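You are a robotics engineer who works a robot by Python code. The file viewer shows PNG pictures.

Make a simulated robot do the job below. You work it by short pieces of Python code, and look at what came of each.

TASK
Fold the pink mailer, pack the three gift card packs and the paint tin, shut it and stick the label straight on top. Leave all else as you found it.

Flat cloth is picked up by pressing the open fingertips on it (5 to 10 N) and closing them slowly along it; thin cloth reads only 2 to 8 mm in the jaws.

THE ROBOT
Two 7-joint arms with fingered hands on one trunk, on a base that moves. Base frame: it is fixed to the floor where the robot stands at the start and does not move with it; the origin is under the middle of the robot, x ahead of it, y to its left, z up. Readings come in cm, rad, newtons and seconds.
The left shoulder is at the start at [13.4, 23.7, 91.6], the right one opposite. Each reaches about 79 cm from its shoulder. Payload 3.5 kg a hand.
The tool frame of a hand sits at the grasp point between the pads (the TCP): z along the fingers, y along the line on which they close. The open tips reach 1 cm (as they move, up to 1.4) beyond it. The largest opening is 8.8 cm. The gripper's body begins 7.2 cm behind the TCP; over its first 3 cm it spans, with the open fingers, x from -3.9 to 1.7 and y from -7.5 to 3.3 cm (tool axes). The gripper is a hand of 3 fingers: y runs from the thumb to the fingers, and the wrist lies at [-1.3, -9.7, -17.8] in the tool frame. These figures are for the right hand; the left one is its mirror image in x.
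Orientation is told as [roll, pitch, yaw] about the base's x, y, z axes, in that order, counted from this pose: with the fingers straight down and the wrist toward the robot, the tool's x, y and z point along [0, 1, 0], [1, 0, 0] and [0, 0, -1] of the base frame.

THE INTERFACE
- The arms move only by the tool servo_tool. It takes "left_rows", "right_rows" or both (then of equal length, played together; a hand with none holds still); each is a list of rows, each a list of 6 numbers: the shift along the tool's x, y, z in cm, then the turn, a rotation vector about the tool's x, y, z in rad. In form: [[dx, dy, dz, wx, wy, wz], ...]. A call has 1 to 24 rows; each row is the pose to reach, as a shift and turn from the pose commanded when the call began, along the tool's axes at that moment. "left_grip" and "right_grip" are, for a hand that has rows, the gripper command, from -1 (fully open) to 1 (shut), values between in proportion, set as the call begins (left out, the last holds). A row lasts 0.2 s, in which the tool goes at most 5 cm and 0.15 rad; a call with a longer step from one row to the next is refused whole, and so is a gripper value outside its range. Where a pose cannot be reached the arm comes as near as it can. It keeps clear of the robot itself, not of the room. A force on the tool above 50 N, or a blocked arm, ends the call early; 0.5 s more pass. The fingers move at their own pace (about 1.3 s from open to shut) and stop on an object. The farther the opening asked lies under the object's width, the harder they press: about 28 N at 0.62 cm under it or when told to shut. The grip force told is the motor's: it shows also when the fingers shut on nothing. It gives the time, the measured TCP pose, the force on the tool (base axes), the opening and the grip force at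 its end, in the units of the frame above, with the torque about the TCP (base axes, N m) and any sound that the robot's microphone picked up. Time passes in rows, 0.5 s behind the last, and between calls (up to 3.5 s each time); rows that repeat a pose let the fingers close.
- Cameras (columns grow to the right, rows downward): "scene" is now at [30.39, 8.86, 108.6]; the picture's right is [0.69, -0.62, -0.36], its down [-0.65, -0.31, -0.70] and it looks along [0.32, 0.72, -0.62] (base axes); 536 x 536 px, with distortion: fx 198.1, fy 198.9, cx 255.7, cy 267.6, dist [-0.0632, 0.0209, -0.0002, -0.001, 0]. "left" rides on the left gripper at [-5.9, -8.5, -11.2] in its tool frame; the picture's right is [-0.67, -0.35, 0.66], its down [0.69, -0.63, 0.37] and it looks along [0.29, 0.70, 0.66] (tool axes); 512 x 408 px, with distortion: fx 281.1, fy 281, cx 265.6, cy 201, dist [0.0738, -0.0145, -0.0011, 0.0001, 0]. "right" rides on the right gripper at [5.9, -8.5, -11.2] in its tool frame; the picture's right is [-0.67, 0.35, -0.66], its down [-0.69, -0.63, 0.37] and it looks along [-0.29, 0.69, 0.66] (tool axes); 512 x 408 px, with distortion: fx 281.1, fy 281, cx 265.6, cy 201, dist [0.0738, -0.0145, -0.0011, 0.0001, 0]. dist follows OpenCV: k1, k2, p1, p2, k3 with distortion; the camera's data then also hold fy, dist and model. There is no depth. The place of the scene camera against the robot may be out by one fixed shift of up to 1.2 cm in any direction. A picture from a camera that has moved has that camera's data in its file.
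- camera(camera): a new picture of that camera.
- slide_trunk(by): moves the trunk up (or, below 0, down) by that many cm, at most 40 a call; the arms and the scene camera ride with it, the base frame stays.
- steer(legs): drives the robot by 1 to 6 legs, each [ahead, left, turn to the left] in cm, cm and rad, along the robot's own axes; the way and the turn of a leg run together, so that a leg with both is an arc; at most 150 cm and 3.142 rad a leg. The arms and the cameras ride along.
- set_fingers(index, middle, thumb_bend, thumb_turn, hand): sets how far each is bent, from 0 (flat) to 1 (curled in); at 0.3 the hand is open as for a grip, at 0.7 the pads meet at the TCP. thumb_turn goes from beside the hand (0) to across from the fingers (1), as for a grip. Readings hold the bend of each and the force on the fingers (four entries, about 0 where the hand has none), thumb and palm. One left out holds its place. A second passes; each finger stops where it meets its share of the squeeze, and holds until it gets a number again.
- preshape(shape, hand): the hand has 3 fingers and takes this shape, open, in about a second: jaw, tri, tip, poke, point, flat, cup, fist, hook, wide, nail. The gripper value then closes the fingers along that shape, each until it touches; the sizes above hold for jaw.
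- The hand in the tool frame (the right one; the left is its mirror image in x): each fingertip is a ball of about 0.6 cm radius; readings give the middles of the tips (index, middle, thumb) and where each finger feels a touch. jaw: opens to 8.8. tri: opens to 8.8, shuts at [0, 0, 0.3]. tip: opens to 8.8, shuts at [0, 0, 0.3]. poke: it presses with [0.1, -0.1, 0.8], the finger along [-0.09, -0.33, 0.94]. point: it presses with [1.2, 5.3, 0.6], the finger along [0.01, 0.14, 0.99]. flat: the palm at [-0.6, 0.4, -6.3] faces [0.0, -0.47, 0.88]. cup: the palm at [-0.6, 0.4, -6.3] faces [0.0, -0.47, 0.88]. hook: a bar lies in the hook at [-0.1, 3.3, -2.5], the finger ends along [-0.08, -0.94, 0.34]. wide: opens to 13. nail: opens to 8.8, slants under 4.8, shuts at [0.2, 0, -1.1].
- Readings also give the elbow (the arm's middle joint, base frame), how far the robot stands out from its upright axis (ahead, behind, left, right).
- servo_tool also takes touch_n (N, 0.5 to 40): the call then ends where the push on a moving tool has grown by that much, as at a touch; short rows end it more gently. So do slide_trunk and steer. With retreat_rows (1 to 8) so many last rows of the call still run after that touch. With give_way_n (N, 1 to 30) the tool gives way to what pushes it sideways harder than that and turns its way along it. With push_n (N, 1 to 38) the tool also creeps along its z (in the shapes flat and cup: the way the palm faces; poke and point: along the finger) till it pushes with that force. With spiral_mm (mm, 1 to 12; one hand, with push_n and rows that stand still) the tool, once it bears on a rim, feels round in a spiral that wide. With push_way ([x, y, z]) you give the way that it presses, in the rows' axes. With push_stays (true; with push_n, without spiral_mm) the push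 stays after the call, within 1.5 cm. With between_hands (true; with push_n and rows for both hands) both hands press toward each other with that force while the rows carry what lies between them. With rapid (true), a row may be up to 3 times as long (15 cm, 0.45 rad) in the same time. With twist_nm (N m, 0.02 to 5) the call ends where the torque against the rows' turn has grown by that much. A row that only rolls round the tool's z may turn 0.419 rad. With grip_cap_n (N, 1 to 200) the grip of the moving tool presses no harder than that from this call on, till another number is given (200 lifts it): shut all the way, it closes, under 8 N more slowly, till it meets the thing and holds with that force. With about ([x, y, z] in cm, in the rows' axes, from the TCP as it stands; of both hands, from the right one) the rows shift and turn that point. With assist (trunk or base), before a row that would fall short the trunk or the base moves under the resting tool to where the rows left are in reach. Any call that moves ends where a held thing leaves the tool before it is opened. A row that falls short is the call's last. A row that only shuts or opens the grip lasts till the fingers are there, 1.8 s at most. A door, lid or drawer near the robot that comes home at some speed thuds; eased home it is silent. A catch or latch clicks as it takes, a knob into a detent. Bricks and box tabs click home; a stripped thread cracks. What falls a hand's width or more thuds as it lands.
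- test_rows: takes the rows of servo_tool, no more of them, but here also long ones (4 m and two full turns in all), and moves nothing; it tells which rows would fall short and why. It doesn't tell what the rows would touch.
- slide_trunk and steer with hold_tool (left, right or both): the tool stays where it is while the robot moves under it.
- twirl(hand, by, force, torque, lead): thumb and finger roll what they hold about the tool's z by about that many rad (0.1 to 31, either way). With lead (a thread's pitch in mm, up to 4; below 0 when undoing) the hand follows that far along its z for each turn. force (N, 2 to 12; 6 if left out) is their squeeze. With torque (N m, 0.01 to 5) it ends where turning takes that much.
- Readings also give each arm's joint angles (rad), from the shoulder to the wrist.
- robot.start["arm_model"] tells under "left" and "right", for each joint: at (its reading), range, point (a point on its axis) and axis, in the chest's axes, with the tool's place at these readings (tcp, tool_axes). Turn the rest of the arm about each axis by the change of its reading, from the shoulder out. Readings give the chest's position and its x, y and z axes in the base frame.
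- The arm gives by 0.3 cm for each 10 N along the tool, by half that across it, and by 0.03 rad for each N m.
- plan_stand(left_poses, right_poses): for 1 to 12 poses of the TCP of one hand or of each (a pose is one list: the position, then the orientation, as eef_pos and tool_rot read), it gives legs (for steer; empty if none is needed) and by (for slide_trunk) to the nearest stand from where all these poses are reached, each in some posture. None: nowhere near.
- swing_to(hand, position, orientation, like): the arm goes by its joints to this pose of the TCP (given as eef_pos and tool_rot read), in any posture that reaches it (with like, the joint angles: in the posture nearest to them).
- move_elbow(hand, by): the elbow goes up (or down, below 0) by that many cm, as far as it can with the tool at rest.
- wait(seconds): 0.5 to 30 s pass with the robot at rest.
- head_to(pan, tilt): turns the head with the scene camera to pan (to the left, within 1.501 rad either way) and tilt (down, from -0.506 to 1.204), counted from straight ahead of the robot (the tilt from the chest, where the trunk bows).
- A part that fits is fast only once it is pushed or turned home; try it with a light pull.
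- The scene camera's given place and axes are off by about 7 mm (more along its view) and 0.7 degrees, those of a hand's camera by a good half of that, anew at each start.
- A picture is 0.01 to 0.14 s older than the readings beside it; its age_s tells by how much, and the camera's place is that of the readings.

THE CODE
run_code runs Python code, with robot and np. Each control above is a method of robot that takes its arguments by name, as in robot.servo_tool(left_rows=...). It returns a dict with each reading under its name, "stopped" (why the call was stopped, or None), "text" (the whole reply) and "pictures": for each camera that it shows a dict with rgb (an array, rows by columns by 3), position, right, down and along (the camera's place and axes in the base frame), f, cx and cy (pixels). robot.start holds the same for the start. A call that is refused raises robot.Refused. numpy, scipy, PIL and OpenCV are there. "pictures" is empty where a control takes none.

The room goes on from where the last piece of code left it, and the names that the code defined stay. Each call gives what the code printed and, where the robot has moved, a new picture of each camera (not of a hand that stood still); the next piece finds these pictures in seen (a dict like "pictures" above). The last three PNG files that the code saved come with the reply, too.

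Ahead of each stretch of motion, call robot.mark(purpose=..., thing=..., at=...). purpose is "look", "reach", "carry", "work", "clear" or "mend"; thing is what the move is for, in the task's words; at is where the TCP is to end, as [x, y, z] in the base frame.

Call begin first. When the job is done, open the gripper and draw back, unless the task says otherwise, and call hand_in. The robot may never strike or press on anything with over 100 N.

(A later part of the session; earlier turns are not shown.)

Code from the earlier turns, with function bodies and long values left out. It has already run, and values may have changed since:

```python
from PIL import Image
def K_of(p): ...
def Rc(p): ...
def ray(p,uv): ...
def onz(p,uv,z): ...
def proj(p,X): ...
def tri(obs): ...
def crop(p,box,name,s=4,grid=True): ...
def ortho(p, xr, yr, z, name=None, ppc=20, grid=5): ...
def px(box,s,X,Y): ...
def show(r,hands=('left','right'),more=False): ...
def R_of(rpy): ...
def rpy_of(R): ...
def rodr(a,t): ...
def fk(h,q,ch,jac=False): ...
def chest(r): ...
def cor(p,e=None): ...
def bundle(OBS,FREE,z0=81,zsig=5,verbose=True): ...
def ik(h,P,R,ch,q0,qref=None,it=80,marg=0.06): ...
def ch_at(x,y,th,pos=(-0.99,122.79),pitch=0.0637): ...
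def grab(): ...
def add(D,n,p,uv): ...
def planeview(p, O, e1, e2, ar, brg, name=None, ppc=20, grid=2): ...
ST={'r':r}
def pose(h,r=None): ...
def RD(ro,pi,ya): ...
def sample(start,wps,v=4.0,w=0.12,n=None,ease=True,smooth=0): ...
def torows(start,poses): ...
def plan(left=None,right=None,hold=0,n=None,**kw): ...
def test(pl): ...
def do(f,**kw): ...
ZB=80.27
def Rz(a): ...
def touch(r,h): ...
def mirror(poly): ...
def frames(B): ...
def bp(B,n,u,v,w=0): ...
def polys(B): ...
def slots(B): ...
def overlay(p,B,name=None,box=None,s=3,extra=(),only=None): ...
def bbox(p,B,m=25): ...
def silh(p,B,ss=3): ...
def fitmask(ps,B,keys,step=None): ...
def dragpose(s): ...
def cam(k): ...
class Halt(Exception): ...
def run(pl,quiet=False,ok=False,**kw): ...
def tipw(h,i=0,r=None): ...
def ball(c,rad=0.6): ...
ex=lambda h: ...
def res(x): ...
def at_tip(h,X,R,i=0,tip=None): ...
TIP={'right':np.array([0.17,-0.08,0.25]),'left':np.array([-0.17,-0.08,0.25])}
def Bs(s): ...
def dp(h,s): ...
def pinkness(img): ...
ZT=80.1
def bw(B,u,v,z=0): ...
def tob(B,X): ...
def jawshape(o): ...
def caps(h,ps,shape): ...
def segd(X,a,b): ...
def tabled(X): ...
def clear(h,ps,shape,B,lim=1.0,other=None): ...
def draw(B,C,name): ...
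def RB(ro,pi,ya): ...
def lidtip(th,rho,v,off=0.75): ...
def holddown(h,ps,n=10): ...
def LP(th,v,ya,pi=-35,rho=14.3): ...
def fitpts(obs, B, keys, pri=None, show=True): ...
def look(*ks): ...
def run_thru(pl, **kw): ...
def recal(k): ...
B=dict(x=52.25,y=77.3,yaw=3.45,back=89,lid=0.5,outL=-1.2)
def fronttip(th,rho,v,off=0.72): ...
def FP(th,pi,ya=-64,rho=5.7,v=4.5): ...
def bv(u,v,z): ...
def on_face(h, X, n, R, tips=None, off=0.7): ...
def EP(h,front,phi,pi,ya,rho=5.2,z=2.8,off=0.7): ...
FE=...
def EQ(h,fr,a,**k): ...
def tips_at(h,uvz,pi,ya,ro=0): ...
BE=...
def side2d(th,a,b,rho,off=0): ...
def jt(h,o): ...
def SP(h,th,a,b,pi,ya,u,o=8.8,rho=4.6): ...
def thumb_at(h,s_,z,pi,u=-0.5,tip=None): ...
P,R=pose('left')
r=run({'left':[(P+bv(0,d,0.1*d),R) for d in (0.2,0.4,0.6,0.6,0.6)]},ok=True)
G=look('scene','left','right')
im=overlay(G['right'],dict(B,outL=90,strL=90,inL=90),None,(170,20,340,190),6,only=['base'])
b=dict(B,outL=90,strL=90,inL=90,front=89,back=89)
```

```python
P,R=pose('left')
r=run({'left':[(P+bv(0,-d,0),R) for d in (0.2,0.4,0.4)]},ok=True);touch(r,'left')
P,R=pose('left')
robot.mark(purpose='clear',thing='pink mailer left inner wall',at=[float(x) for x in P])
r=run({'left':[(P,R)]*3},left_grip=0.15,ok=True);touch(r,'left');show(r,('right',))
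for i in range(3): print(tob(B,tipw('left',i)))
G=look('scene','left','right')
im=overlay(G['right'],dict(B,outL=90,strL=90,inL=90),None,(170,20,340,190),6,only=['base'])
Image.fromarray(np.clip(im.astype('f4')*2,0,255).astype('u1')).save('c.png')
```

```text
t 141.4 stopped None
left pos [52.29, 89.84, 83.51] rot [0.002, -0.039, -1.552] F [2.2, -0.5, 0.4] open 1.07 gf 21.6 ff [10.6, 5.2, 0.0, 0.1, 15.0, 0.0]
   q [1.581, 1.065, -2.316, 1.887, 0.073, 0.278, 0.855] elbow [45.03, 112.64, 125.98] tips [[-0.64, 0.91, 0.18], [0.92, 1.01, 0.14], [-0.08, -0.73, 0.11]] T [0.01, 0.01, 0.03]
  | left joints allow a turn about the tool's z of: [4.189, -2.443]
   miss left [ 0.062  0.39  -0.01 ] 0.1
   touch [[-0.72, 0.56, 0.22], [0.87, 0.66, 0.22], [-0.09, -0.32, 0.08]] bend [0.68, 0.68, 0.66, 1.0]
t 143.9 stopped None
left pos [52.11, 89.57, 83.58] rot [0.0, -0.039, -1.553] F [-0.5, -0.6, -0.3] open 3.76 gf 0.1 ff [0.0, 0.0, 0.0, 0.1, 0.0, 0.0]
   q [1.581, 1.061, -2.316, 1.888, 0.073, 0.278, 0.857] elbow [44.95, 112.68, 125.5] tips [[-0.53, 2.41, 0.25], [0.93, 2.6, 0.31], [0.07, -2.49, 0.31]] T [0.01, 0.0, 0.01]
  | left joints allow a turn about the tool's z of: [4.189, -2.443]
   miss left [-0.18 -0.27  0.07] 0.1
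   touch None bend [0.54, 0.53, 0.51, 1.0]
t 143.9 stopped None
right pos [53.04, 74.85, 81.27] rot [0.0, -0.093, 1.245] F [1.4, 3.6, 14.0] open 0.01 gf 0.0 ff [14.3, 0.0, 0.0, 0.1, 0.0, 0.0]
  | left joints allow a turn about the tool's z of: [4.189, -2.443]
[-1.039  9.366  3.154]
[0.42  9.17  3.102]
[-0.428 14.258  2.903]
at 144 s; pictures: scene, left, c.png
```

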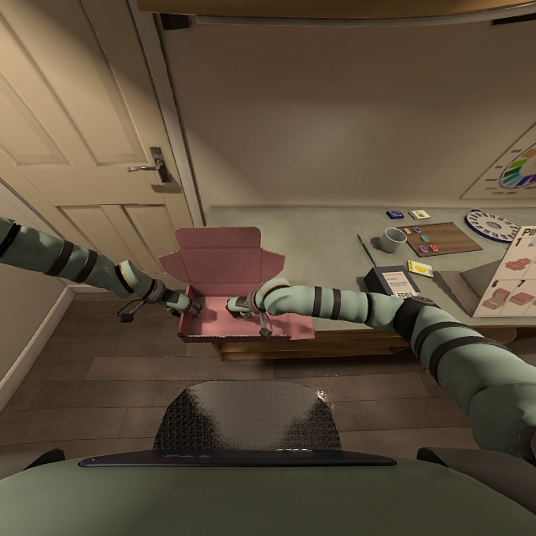

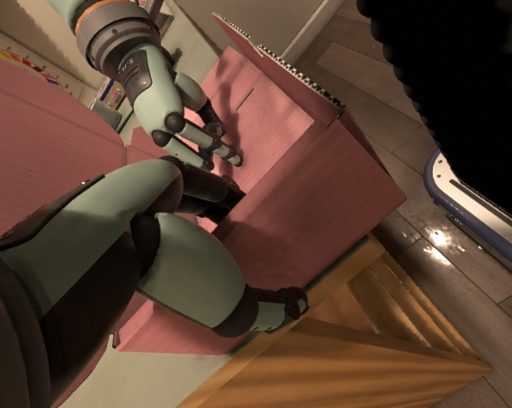

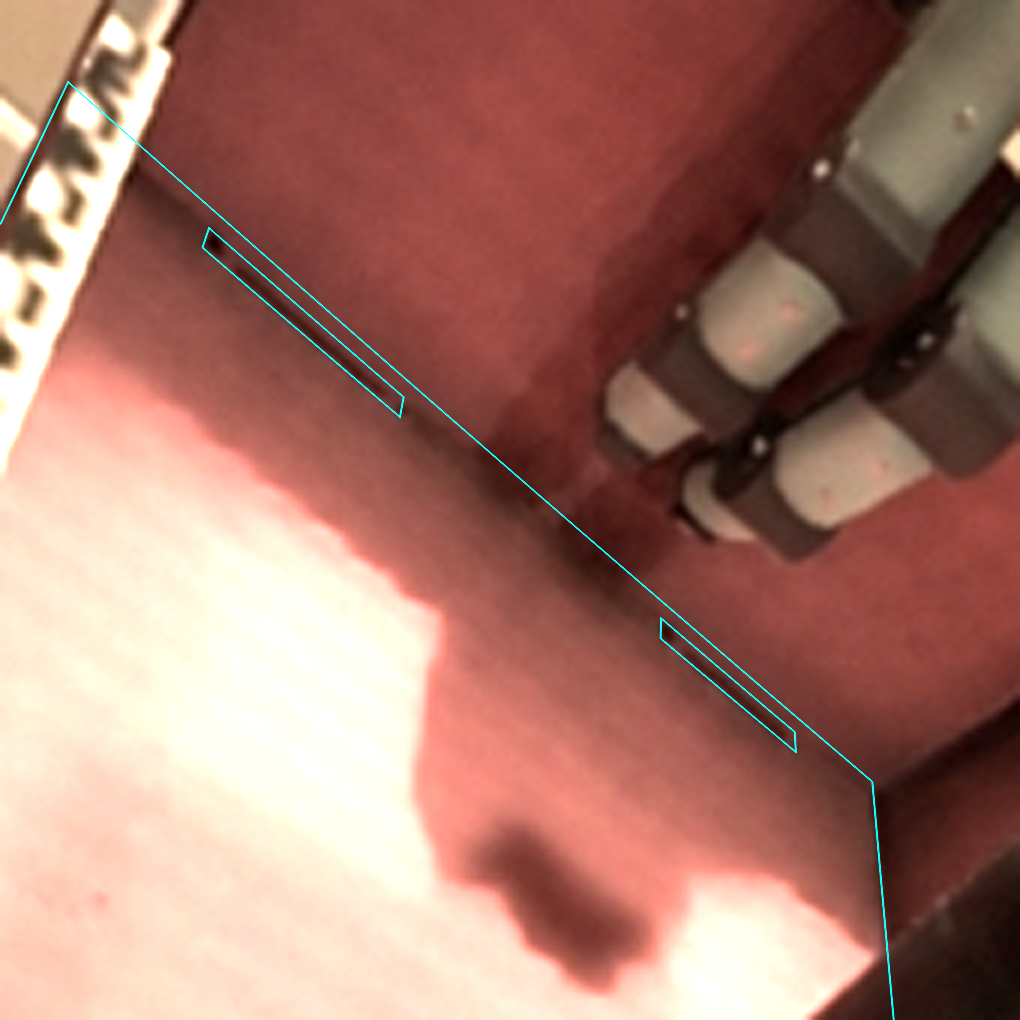

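```python
B.update(outL=90,strL=90,inL=90,efL=90,ebL=90,front=88,back=89)
HOLDL=at_tip('left',bw(B,0.3,2.8,0.5),RB(0,-5,-68),tip=TIP['left'])
PL,RL_=pose('left');PR,RR_=pose('right')
E0=EQ('right',True,FE[0])
pl1=plan(left=[(PL+[0,0,6.3],RL_),(HOLDL[0]+bv(0,3,8.8),RB(0,-4,-76))],right=[(PR+bv(0,-0.5,8.5),RR_),(bw(B,-9,-17,10),RB(0,-10,60)),(E0[0]+[0,0,2.5],E0[1]),E0],v=3.5,smooth=1)
for pL,pR in zip(pl1['left'],pl1['right']): print(clear('left',pL,3.8,B,lim=0.5,other=caps('right',pR,'poke')),clear('right',pR,'poke',B,lim=0.5))
CL=caps('left',HOLDL,'poke');print(clear('left',HOLDL,'poke',B))
SAR=[(-8,0,0,-55,20,-6.0),(5,4,4,-55,22,-5.9),(15,8,8,-55,28,-5.2),(28,10,10,-52,40,-4.4),(42,10,10,-48,58,-3.4),(60,11,11,-44,76,-1.2),(78,12,12,-40,86,-0.3),(90,13,13,-36,90,-0.3)]
ch=chest(ST['r']);q=np.array(ST['r']['right_joint angles'])
for fr,Ls in ((True,FE),(False,BE)):
  for a in Ls[::2]:
    ps=EQ('right',fr,a);b=dict(B,**({'efR':max(a[0],0)} if fr else {'efR':87,'ebR':max(a[0],0)}))
    q,ep,er,pts=ik('right',*ps,ch,q);print(a,q.round(2),round(ep,1),round(np.linalg.norm(pts[5]-pts[1]),1),[c for c in clear('right',ps,8.8,b,lim=0.5,other=CL) if c[1][0]!='e'])
for a in SAR:
    ps=SP('right',*a);b=dict(B,efR=88,ebR=88,outR=max(a[0],0),strR=a[1],inR=a[2])
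    q,ep,er,pts=ik('right',*ps,ch,q);print(a,q.round(2),round(ep,1),round(np.linalg.norm(pts[5]-pts[1]),1),clear('right',ps,8.8,b,lim=0.9,other=CL))
test(pl1)
rr_=[E0]+[EQ('right',True,a) for a in FE[2::3]]+[EQ('right',False,a) for a in BE[::3]]+[SP('right',*a) for a in SAR]
test({'right':rr_,'left':[HOLDL]*len(rr_)});
```

```text
[] []
[] []
[] []
[] []
[] []
[] []
[] []
[] []
[] []
[] []
[] []
[('idx2', 'base', 0.0), ('idx2', 'TABLE', 0.1)]
(-14, -12, 57) [ 0.21  1.15 -1.07  2.36  0.41 -0.6   0.6 ] 0.0 27.7 []
(15, -12, 60) [ 0.38  1.19 -1.16  2.28  0.54 -0.5   0.51] 0.0 29.8 []
(45, -12, 66) [ 0.65  1.18 -1.35  2.17  0.73 -0.37  0.35] 0.0 32.6 []
(75, -12, 76) [ 1.07  1.09 -1.74  2.03  0.99 -0.14  0.08] 0.0 36.0 []
(105, -12, 86) [ 1.47  0.87 -2.18  1.9   1.03  0.21  0.02] 0.0 38.9 []
(125, -12, 92) [ 1.58  0.74 -2.3   1.83  0.94  0.34  0.09] 0.0 40.3 []
(-16, -12, 96) [ 1.59  0.57 -2.51  1.14  0.35  1.02  0.47] 0.0 52.5 []
(15, -12, 95) [ 1.61  0.65 -2.49  1.32  0.4   0.9   0.42] 0.0 49.9 []
(45, -12, 93) [ 1.62  0.72 -2.45  1.5   0.5   0.74  0.38] 0.0 46.9 []
(75, -12, 90) [ 1.6   0.75 -2.38  1.64  0.62  0.55  0.35] 0.0 44.3 []
(105, -12, 86) [ 1.55  0.77 -2.26  1.71  0.76  0.37  0.33] 0.0 42.9 []
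(125, -12, 82) [ 1.48  0.79 -2.14  1.75  0.87  0.22  0.3 ] 0.0 42.2 []
(-8, 0, 0, -55, 20, -6.0) [-0.32  0.54 -0.68  1.54  0.33  0.86 -0.5 ] 0.0 46.2 [('idx1', 'inR', 0.5), ('idx2', 'inR', 0.6), ('idx2', 'TABLE', 0.6), ('mid1', 'inR', 0.1), ('mid2', 'inR', 0.3), ('mid2', 'TABLE', 0.1)]
(5, 4, 4, -55, 22, -5.9) [-0.37  0.62 -0.65  1.71  0.39  0.75 -0.48] 0.0 42.9 [('idx1', 'inR', 0.8), ('idx2', 'inR', -0.4), ('mid1', 'inR', 0.3), ('mid2', 'inR', -0.4), ('mid2', 'TABLE', 0.7)]
(15, 8, 8, -55, 28, -5.2) [-0.33  0.73 -0.66  1.81  0.41  0.68 -0.4 ] 0.0 40.8 [('idx1', 'inR', -0.1), ('idx2', 'inR', -0.5), ('mid1', 'inR', -0.6), ('mid2', 'inR', -0.4)]
(28, 10, 10, -52, 40, -4.4) [-0.2   0.94 -0.74  1.92  0.44  0.56 -0.23] 0.0 38.3 [('idx1', 'inR', -0.4), ('idx2', 'inR', -0.3), ('mid1', 'inR', 0.4), ('mid2', 'inR', 0.6)]
(42, 10, 10, -48, 58, -3.4) [ 0.18  1.18 -1.01  1.94  0.33  0.58  0.08] 0.0 38.0 [('idx1', 'inR', 0.3), ('idx2', 'inR', 0.0), ('mid2', 'inR', 0.6)]
(60, 11, 11, -44, 76, -1.2) [ 0.68  1.21 -1.37  1.85  0.08  0.67  0.44] 0.0 39.9 [('idx2', 'inR', 0.0), ('mid2', 'inR', 0.3)]
(78, 12, 12, -40, 86, -0.3) [ 0.95  1.12 -1.53  1.8  -0.05  0.68  0.65] 0.0 41.1 [('idx2', 'inR', 0.1), ('mid2', 'inR', 0.1)]
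(90, 13, 13, -36, 90, -0.3) [ 1.08  1.05 -1.61  1.79 -0.1   0.62  0.76] 0.0 41.1 [('idx2', 'inR', 0.2), ('mid2', 'inR', 0.1)]
11 rows: every row is in reach
left fingertips at the last pose, as now bent (base frame): [[53.5, 81.3, 89.7], [54.9, 81.6, 89.7], [52.7, 86.1, 89.5]]
right fingertips at the last pose, as now bent (base frame): [[40.1, 57.5, 81.8], [40.1, 55.8, 85.8], [39.1, 56.6, 85.3]]
16 rows: every row is in reach
left fingertips at the last pose, as now bent (base frame): [[53.9, 78.3, 81.0], [55.2, 78.8, 81.0], [52.4, 83.0, 80.6]]
right fingertips at the last pose, as now bent (base frame): [[52.4, 63.5, 89.3], [53.4, 60.6, 92.3], [52.1, 60.9, 91.9]]
at 144 s; pictures: scene
```

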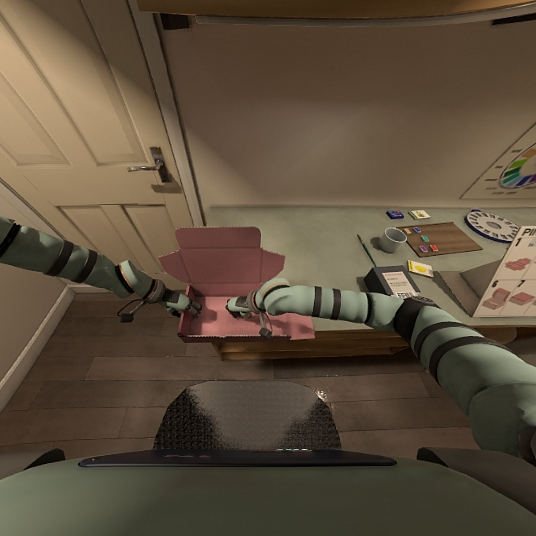

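```python
robot.mark(purpose='reach',thing='pink mailer right front ear',at=[float(x) for x in E0[0]])
r=run(pl1,left_grip=0.15,quiet=True)
r=do('preshape',shape='poke',hand='left');r=do('preshape',shape='jaw',hand='right');show(r,more=True)
G=look('scene','left')
b=fitmask([G['scene']],B,['x','y','yaw']);print(b)
overlay(G['scene'],B,'a.png',bbox(G['scene'],b),5);overlay(G['left'],B,'b.png',None,2);
```

```text
t 149.8 stopped None
left pos [53.27, 83.81, 89.89] rot [-0.002, -0.067, -1.305] F [-0.2, -0.1, 0.8] open 0.01 gf 0.1 ff [0.1, 0.0, 0.0, 0.0, 0.0, 0.0]
   q [1.707, 1.089, -2.234, 2.094, 0.297, -0.037, 1.112] elbow [44.54, 112.11, 128.92] tips [[-0.2, -0.12, 0.26], [0.84, -0.26, -4.07], [-0.45, -0.25, -3.45]] T [-0.01, 0.01, 0.0]
right pos [39.98, 57.08, 82.03] rot [-0.007, -0.202, 1.016] F [0.0, 0.5, -0.3] open 8.02 gf 0.0 ff [0.0, 0.0, 0.0, 0.1, 0.0, 0.0]
   q [0.187, 1.136, -1.072, 2.346, 0.387, -0.602, 0.586] elbow [23.25, 20.23, 106.82] tips [[0.44, 4.77, 0.27], [-0.92, 4.36, 0.39], [0.08, -4.75, 0.13]] T [0.0, -0.01, -0.01]
{'x': 53.88, 'y': 78.03, 'yaw': -1.15, 'back': 89, 'lid': 0.5, 'outL': 90, 'front': 88, 'efL': 90, 'ebL': 90, 'strL': 90, 'inL': 90}
at 150 s; pictures: scene, right, left, a.png, b.png
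```

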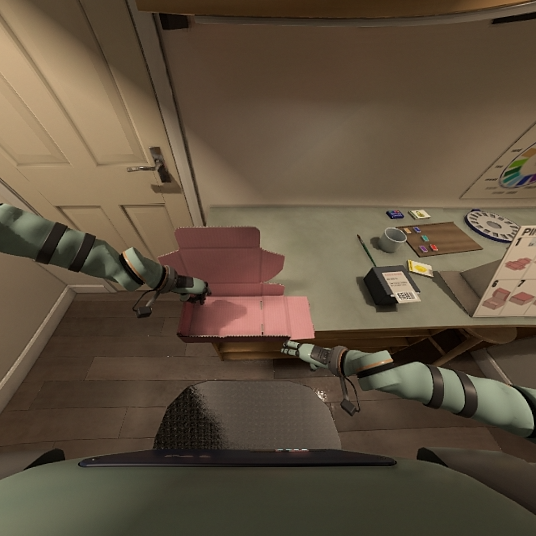

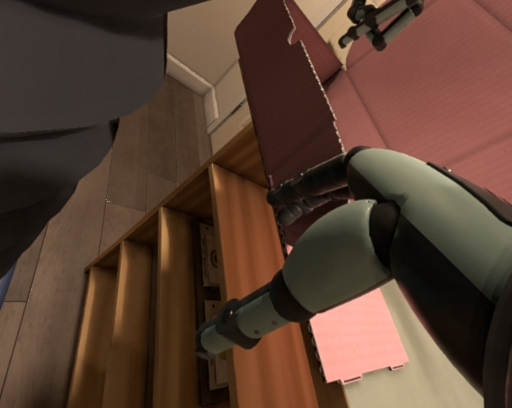

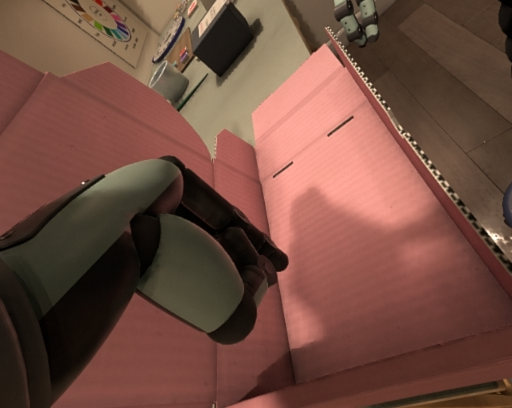

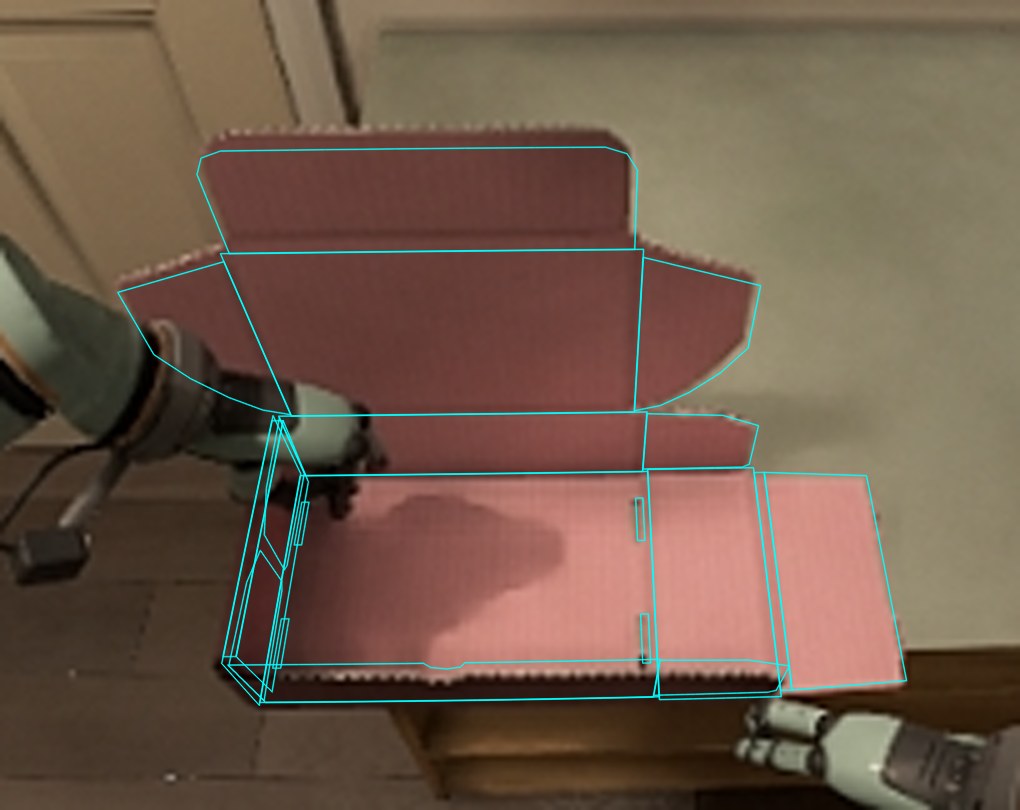

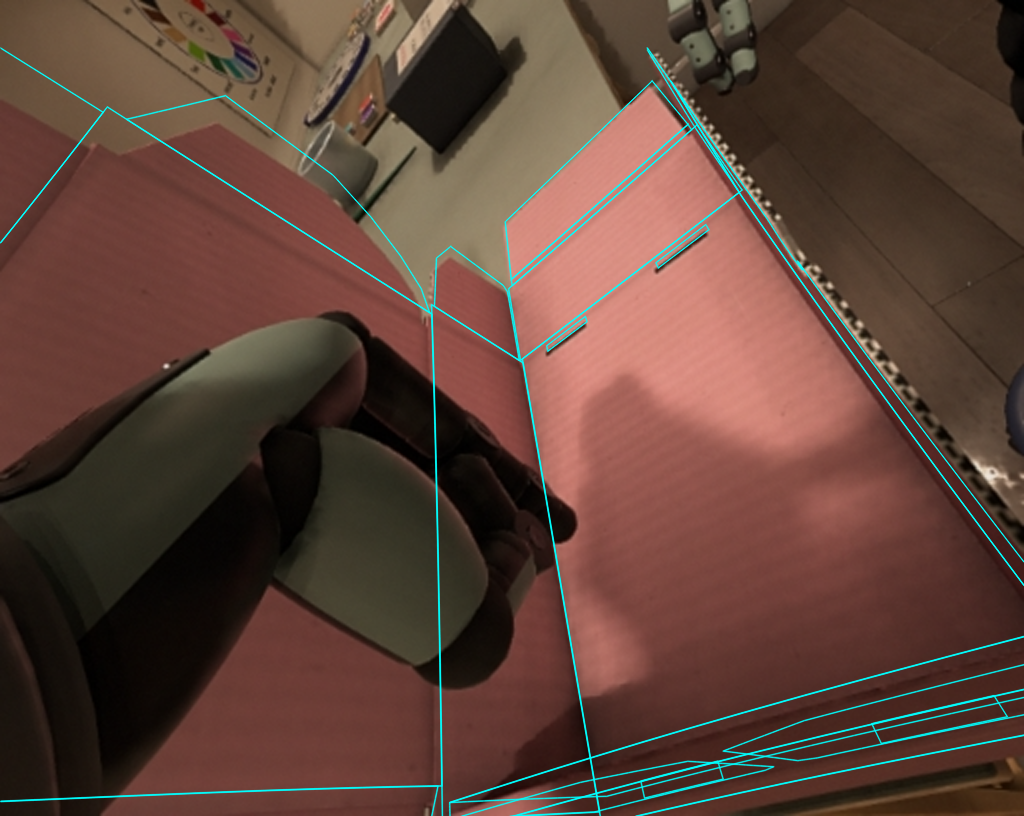

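```python
B.update(x=52.8,y=78.05,yaw=1.0,front=85,back=87.7)
HOLDL=at_tip('left',bw(B,0.3,2.8,0.5),RB(0,-8,-68),tip=TIP['left'])
r=run(plan(left=[(HOLDL[0]+[0,0,1],HOLDL[1])],right=[EQ('right',True,FE[0])],v=3),quiet=True)
r=holddown('left',HOLDL,16)
robot.mark(purpose='work',thing='pink mailer right front ear',at=[float(x) for x in EQ('right',True,FE[-1])[0]])
r=run_thru(plan(right=[EQ('right',True,a) for a in FE[1:]],v=1.3,hold=1));touch(r,'right')
way=[tips_at('right',(-1.5,13.5,3.3),-12,90),tips_at('right',(3.5,20.3,3.5),-12,90),tips_at('right',(7.5,21,3.5),-12,92),tips_at('right',(10.5,20,3.4),-12,95),EQ('right',False,BE[0])]
robot.mark(purpose='reach',thing='pink mailer right rear ear',at=[float(x) for x in way[-1][0]])
r=run_thru(plan(right=way,v=3))
G=look('scene','left','right');B['efR']=87
overlay(G['scene'],B,'a.png',bbox(G['scene'],B),5);overlay(G['left'],B,'b.png',None,2);
```

```text
t 152.8 stopped None
left pos [53.18, 81.17, 81.06] rot [-0.001, -0.145, -1.168] F [3.0, 1.0, 14.4] open 0.01 gf 0.1 ff [15.3, 0.1, 0.0, 0.1, 0.0, 0.0]
   q [1.176, 1.0, -1.847, 1.939, 0.202, -0.239, 1.124] elbow [43.3, 113.68, 116.37] tips [[-0.2, -0.08, 0.19], [0.84, -0.26, -4.07], [-0.45, -0.25, -3.45]] T [-0.07, 0.02, -0.04]
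  | left joints allow a turn about the tool's z of: [4.538, -2.618]
   miss left [-0.045  0.29  -0.069] 0.3
t 155.9 stopped None
right pos [50.21, 63.63, 82.89] rot [0.003, -0.214, 1.62] F [-0.3, -1.3, 0.1] open 8.11 gf 0.0 ff [1.1, 0.0, 0.0, 0.0, 0.0, 0.0]
   q [1.559, 0.766, -2.269, 1.857, 0.937, 0.302, 0.098] elbow [48.92, 35.11, 122.54] tips [[0.47, 4.83, 0.3], [-0.86, 5.07, 0.27], [-0.01, -5.0, 0.1]] T [0.0, 0.01, -0.03]
  | right joints allow a turn about the tool's z of: [0.175, -2.443]
   touch [[0.77, 5.36, 0.64], None, None] bend [0.32, 0.3, 0.34, 0.97]
t 159.0 stopped None
right pos [63.98, 57.34, 82.65] rot [-0.004, -0.209, 1.69] F [-0.4, -0.1, -0.8] open 8.01 gf 0.1 ff [0.1, 0.0, 0.0, 0.0, 0.0, 0.0]
   q [1.473, 0.702, -2.194, 1.182, -0.014, 0.902, 0.71] elbow [49.3, 36.41, 119.58] tips [[0.52, 5.06, 0.13], [-0.86, 5.07, 0.27], [0.01, -5.03, 0.11]] T [0.01, -0.02, -0.03]
  | right joints allow a turn about the tool's z of: [2.793, -4.189]
at 159 s; pictures: scene, right, left, a.png, b.png
```

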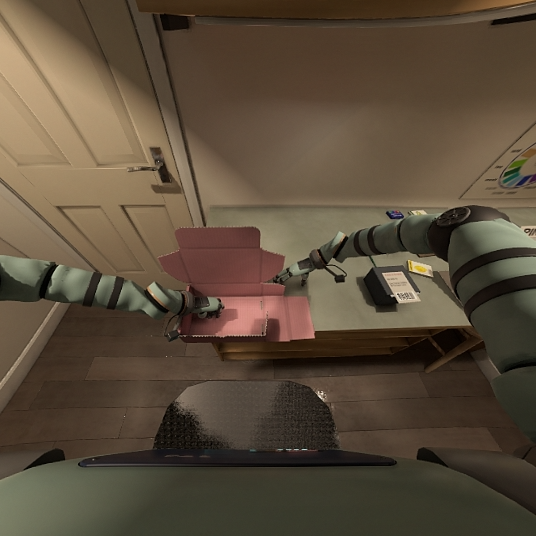

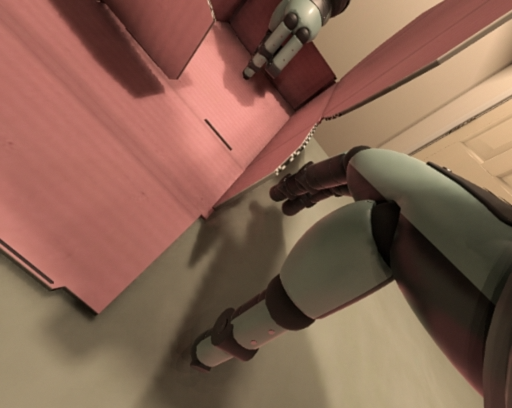

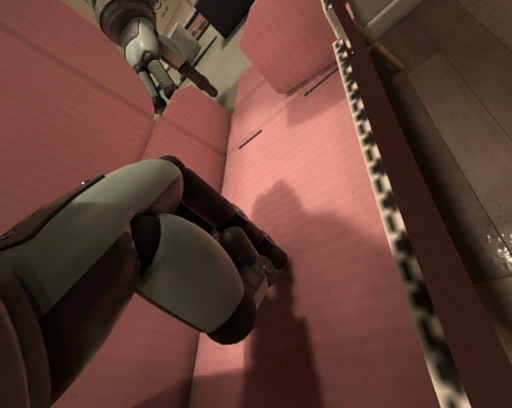

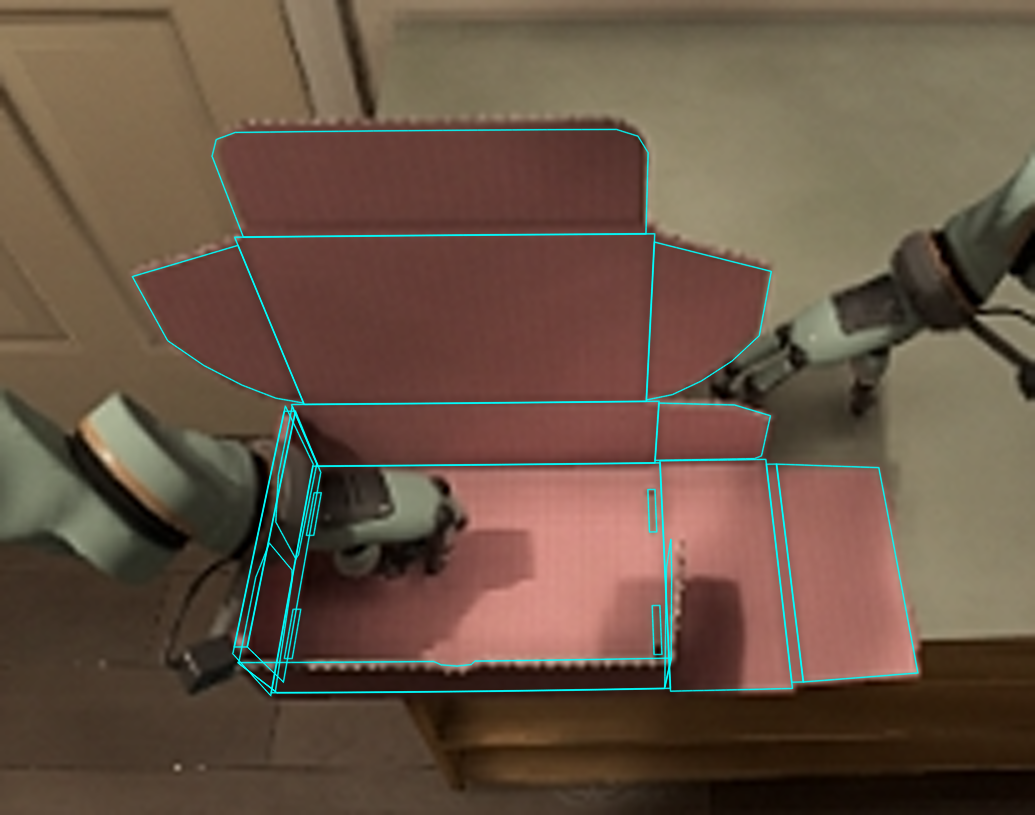

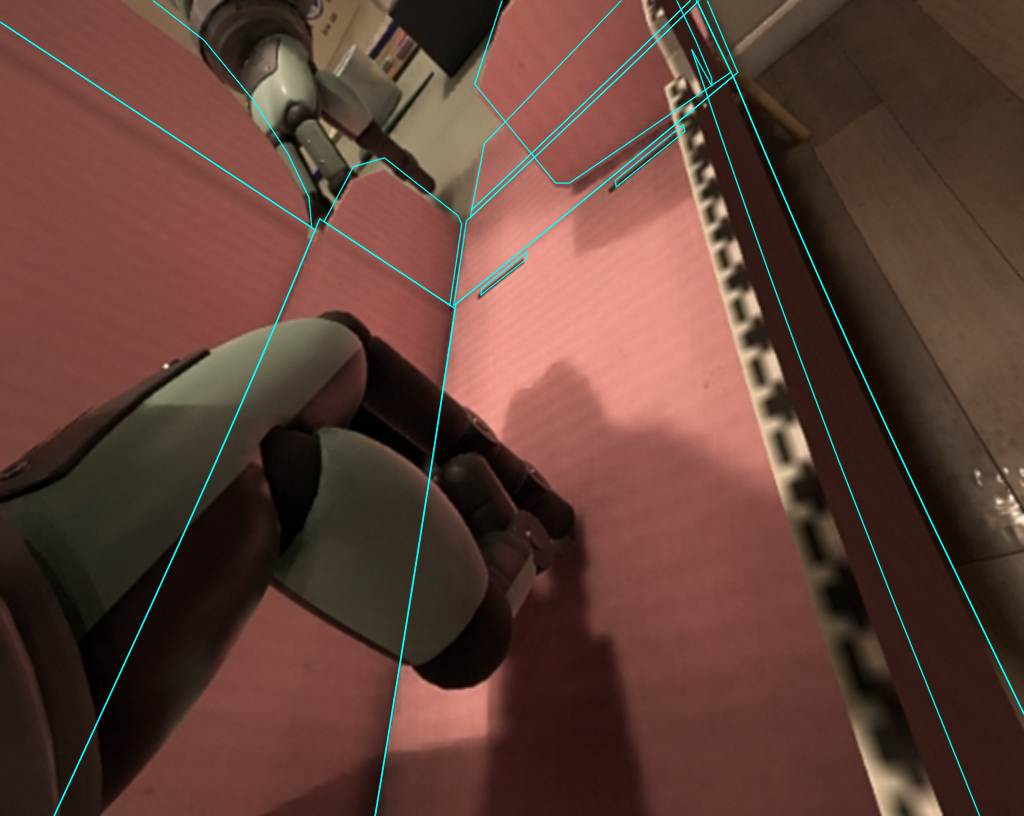

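```python
B['efR']=82
robot.mark(purpose='work',thing='pink mailer right rear ear',at=[float(x) for x in EQ('right',False,BE[-1])[0]])
r=run_thru(plan(right=[EQ('right',False,a) for a in BE[1:]],v=1.3,hold=1));touch(r,'right')
B['ebR']=88
SAR=[(-9,0,0,-55,14,-6.2),(5,4,4,-55,16,-6.0),(15,8,8,-55,26,-5.2),(28,10,10,-52,40,-4.4),(42,10,10,-48,58,-3.4),(60,11,11,-44,76,-1.2),(78,12,12,-40,86,-0.3),(90,13,13,-36,90,-0.3)]
way=[tips_at('right',(2.3,15,3.6),-12,82),tips_at('right',(-4,22,6.5),-18,58),tips_at('right',(-10,24,4.5),-36,32),tips_at('right',(-11,24,-2),-52,16),tips_at('right',(-8.5,24.3,-2.6),-55,14),SP('right',*SAR[0])]
pl=plan(right=way,v=3.5,smooth=1)
for p in pl['right'][1:]: print(clear('right',p,8.8,B,lim=0.6),end=' ')
test({'right':pl['right']+[SP('right',*a) for a in SAR[1:]]})
print('table edge',tob(B,onz(cor(G['scene']),[(322,329.3),(345,329)],ZT)))
```

```text
t 161.8 stopped None
right pos [54.68, 63.69, 82.91] rot [0.006, -0.205, 1.446] F [0.4, -0.8, 0.3] open 8.33 gf 0.1 ff [0.0, 0.8, 0.0, 0.0, 0.0, 0.1]
   q [1.393, 0.848, -2.009, 1.773, 0.29, 0.126, 0.86] elbow [47.53, 32.33, 119.19] tips [[0.51, 4.87, 0.23], [-0.94, 4.94, 0.42], [0.17, -5.02, 0.04]] T [0.02, -0.02, -0.02]
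  | right joints allow a turn about the tool's z of: [2.618, -3.316]
   touch [None, [-1.2, 6.09, -0.87], None] bend [0.3, 0.3, 0.34, 0.97]
[] [] [] [] [] [] [] [] [] [] [] [] [] [] [('mid1', 'inR', 0.5), ('mid2', 'TABLE', 0.5)] 23 rows: right hand would fall short: row 14, 15, 16 (row 14: the arm would meet the robot's body; short by 0.7 cm and 0.035 rad; another posture of the arm reaches the last pose; with assist the robot looks for a place from which the rows are in reach)
right fingertips at the last pose, as now bent (base frame): [[52.1, 67.5, 92.8], [53.5, 67.8, 92.7], [52.7, 59.5, 87.0]]
table edge [[ -4.738 -29.937  -0.17 ]
 [ -4.868 -37.293  -0.17 ]]
at 162 s; pictures: scene, right
```

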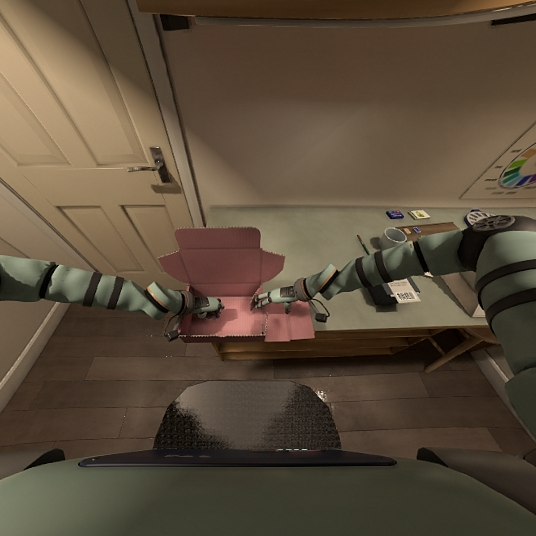

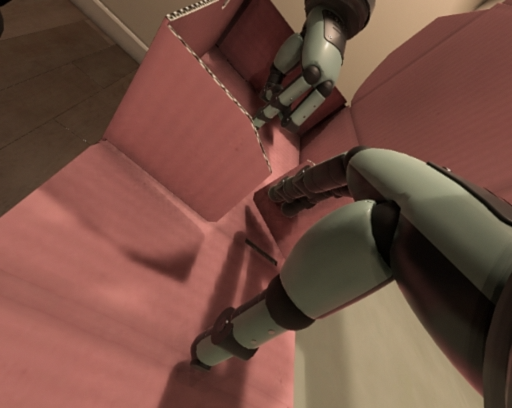

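```python
SAR=[(-10,0,0,-55,27,-6.3),(5,4,4,-55,27,-6.1),(15,8,8,-55,32,-5.2),(28,10,10,-52,43,-4.4),(42,10,10,-48,58,-3.4),(60,11,11,-44,76,-1.2),(78,12,12,-40,86,-0.3),(90,13,13,-36,90,-0.3)]
way=[tips_at('right',(2.3,15,3.6),-12,82),tips_at('right',(-4,22,6.5),-18,62),tips_at('right',(-9.5,25,4.5),-36,42),tips_at('right',(-10.3,25.5,-2),-52,30),tips_at('right',(-8.5,25,-2.8),-55,28),SP('right',*SAR[0])]
pl=plan(right=way,v=3.5,smooth=1)
for p in pl['right'][1:]: print(clear('right',p,8.8,B,lim=0.6),end=' ')
t=test({'right':pl['right']+[SP('right',*a) for a in SAR[1:]]})
if 'every row' in t['text']:
    robot.mark(purpose='reach',thing='pink mailer right side wall',at=[float(x) for x in way[-1][0]])
    r=run(pl);print(tob(B,tipw('right',0)),tob(B,tipw('right',1)))
    G=look('scene','left','right')
    overlay(G['scene'],B,'a.png',bbox(G['scene'],B),5);overlay(G['left'],B,'b.png',None,2);
```

```text
[] [] [] [] [] [] [] [] [] [] [] [] [('mid1', 'inR', 0.5), ('mid2', 'TABLE', 0.4)] 21 rows: every row is in reach
right fingertips at the last pose, as now bent (base frame): [[52.1, 67.5, 92.8], [53.5, 67.8, 92.7], [52.7, 59.5, 87.0]]
t 165.1 stopped None
right pos [44.38, 52.58, 73.15] rot [-0.006, -0.964, 0.501] F [-1.0, -0.1, -0.1] open 8.32 gf 0.0 ff [0.0, 0.0, 0.0, 0.0, 0.0, 0.1]
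   q [-0.372, 0.429, -0.457, 1.475, -0.223, 0.85, -0.044] elbow [7.76, 35.56, 95.38] tips [[0.51, 4.87, 0.23], [-0.91, 5.04, 0.3], [0.17, -5.02, 0.04]] T [-0.03, -0.02, 0.01]
  | right joints allow a turn about the tool's z of: [0.175, -1.92]
   miss right [ 0.269  0.028 -0.187] 0.5
[ -6.472 -23.489  -3.252] [ -5.681 -24.678  -3.148]
at 165 s; pictures: scene, right, a.png, b.png
```

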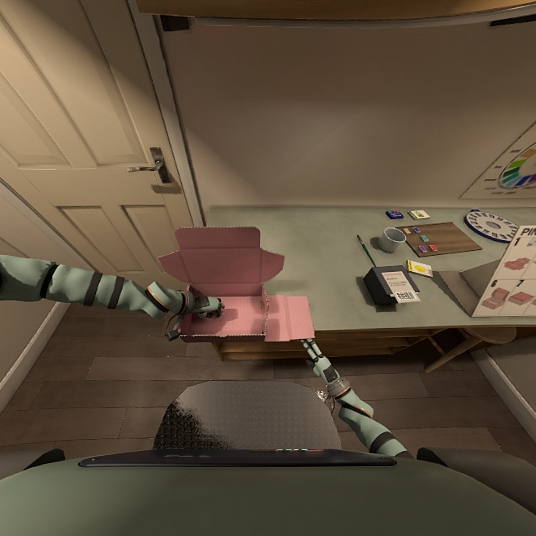

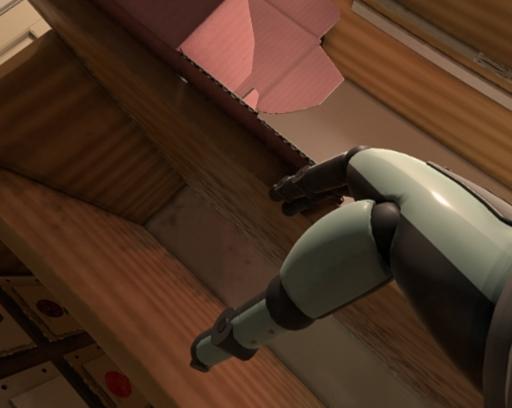

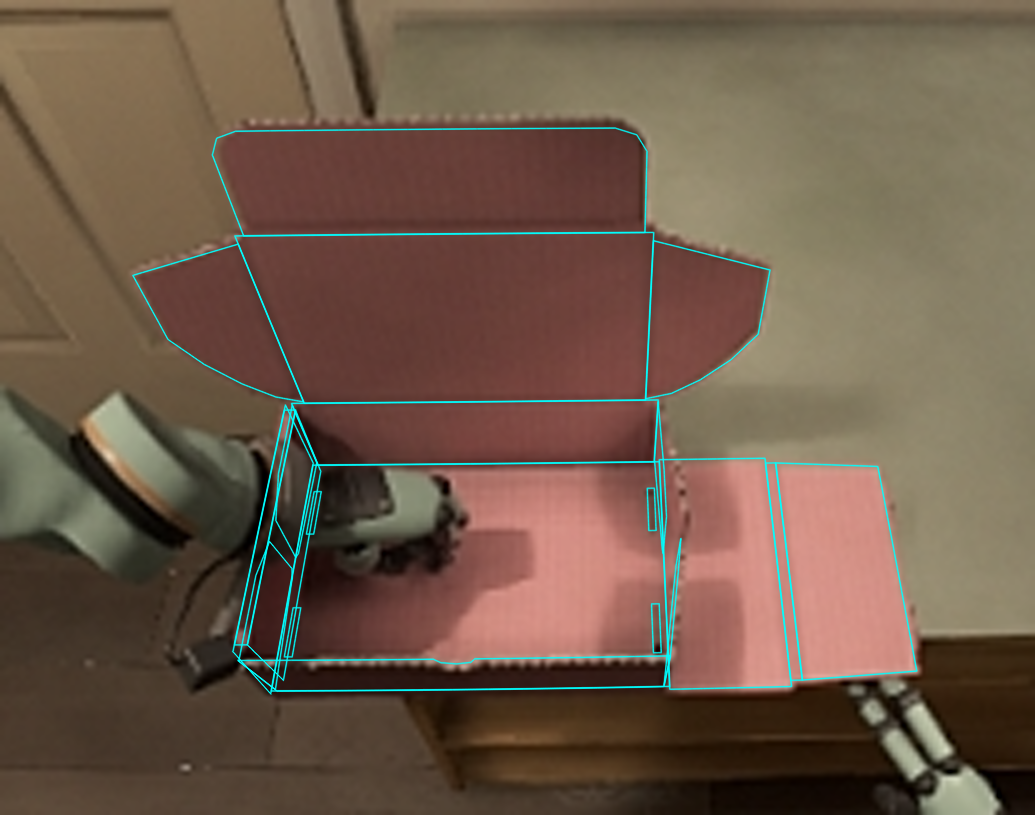

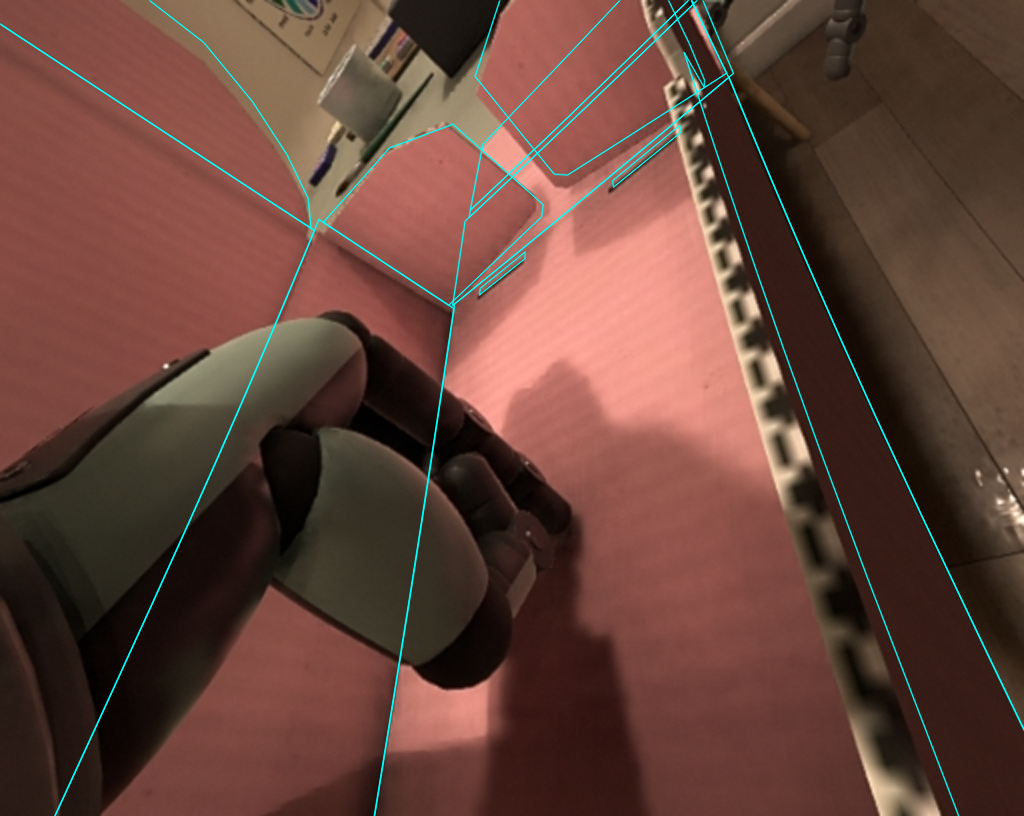

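```python
B.update(ebR=80,efR=80,front=87)
robot.mark(purpose='work',thing='pink mailer right side wall',at=[float(x) for x in SP('right',*SAR[-1])[0]])
r=run_thru(plan(right=[SP('right',*a) for a in SAR[1:]],v=1.7,hold=1,smooth=1));touch(r,'right');show(r,('left',))
G=look('scene','left','right');b=dict(B,outR=90,strR=13,inR=13,efR=90,ebR=90)
overlay(G['scene'],b,'a.png',bbox(G['scene'],b),5);overlay(G['left'],b,'b.png',None,2);overlay(G['right'],b,'c.png',None,2);
```

```text
t 169.9 stopped None
right pos [52.54, 63.07, 90.42] rot [0.002, -0.634, 1.58] F [-0.4, -0.5, -0.2] open 8.33 gf 0.0 ff [0.1, 0.7, 0.0, 0.1, 0.0, 0.0]
   q [0.867, 1.049, -1.333, 1.817, -0.483, 0.627, 1.077] elbow [38.45, 24.38, 111.95] tips [[0.47, 5.05, 0.19], [-0.87, 4.99, 0.35], [-0.02, -5.0, 0.06]] T [0.02, -0.05, 0.04]
  | right joints allow a turn about the tool's z of: [2.443, -3.84]
   touch [None, [-0.63, 5.29, 1.07], None] bend [0.3, 0.3, 0.34, 0.97]
t 169.9 stopped None
left pos [53.04, 81.04, 80.86] rot [-0.002, -0.138, -1.169] F [-0.3, 3.1, 16.5] open 0.01 gf 0.0 ff [16.9, 0.1, 0.0, 0.0, 0.1, 0.1]
  | right joints allow a turn about the tool's z of: [2.443, -3.84]
at 170 s; pictures: scene, right, left, a.png, b.png, c.png
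```

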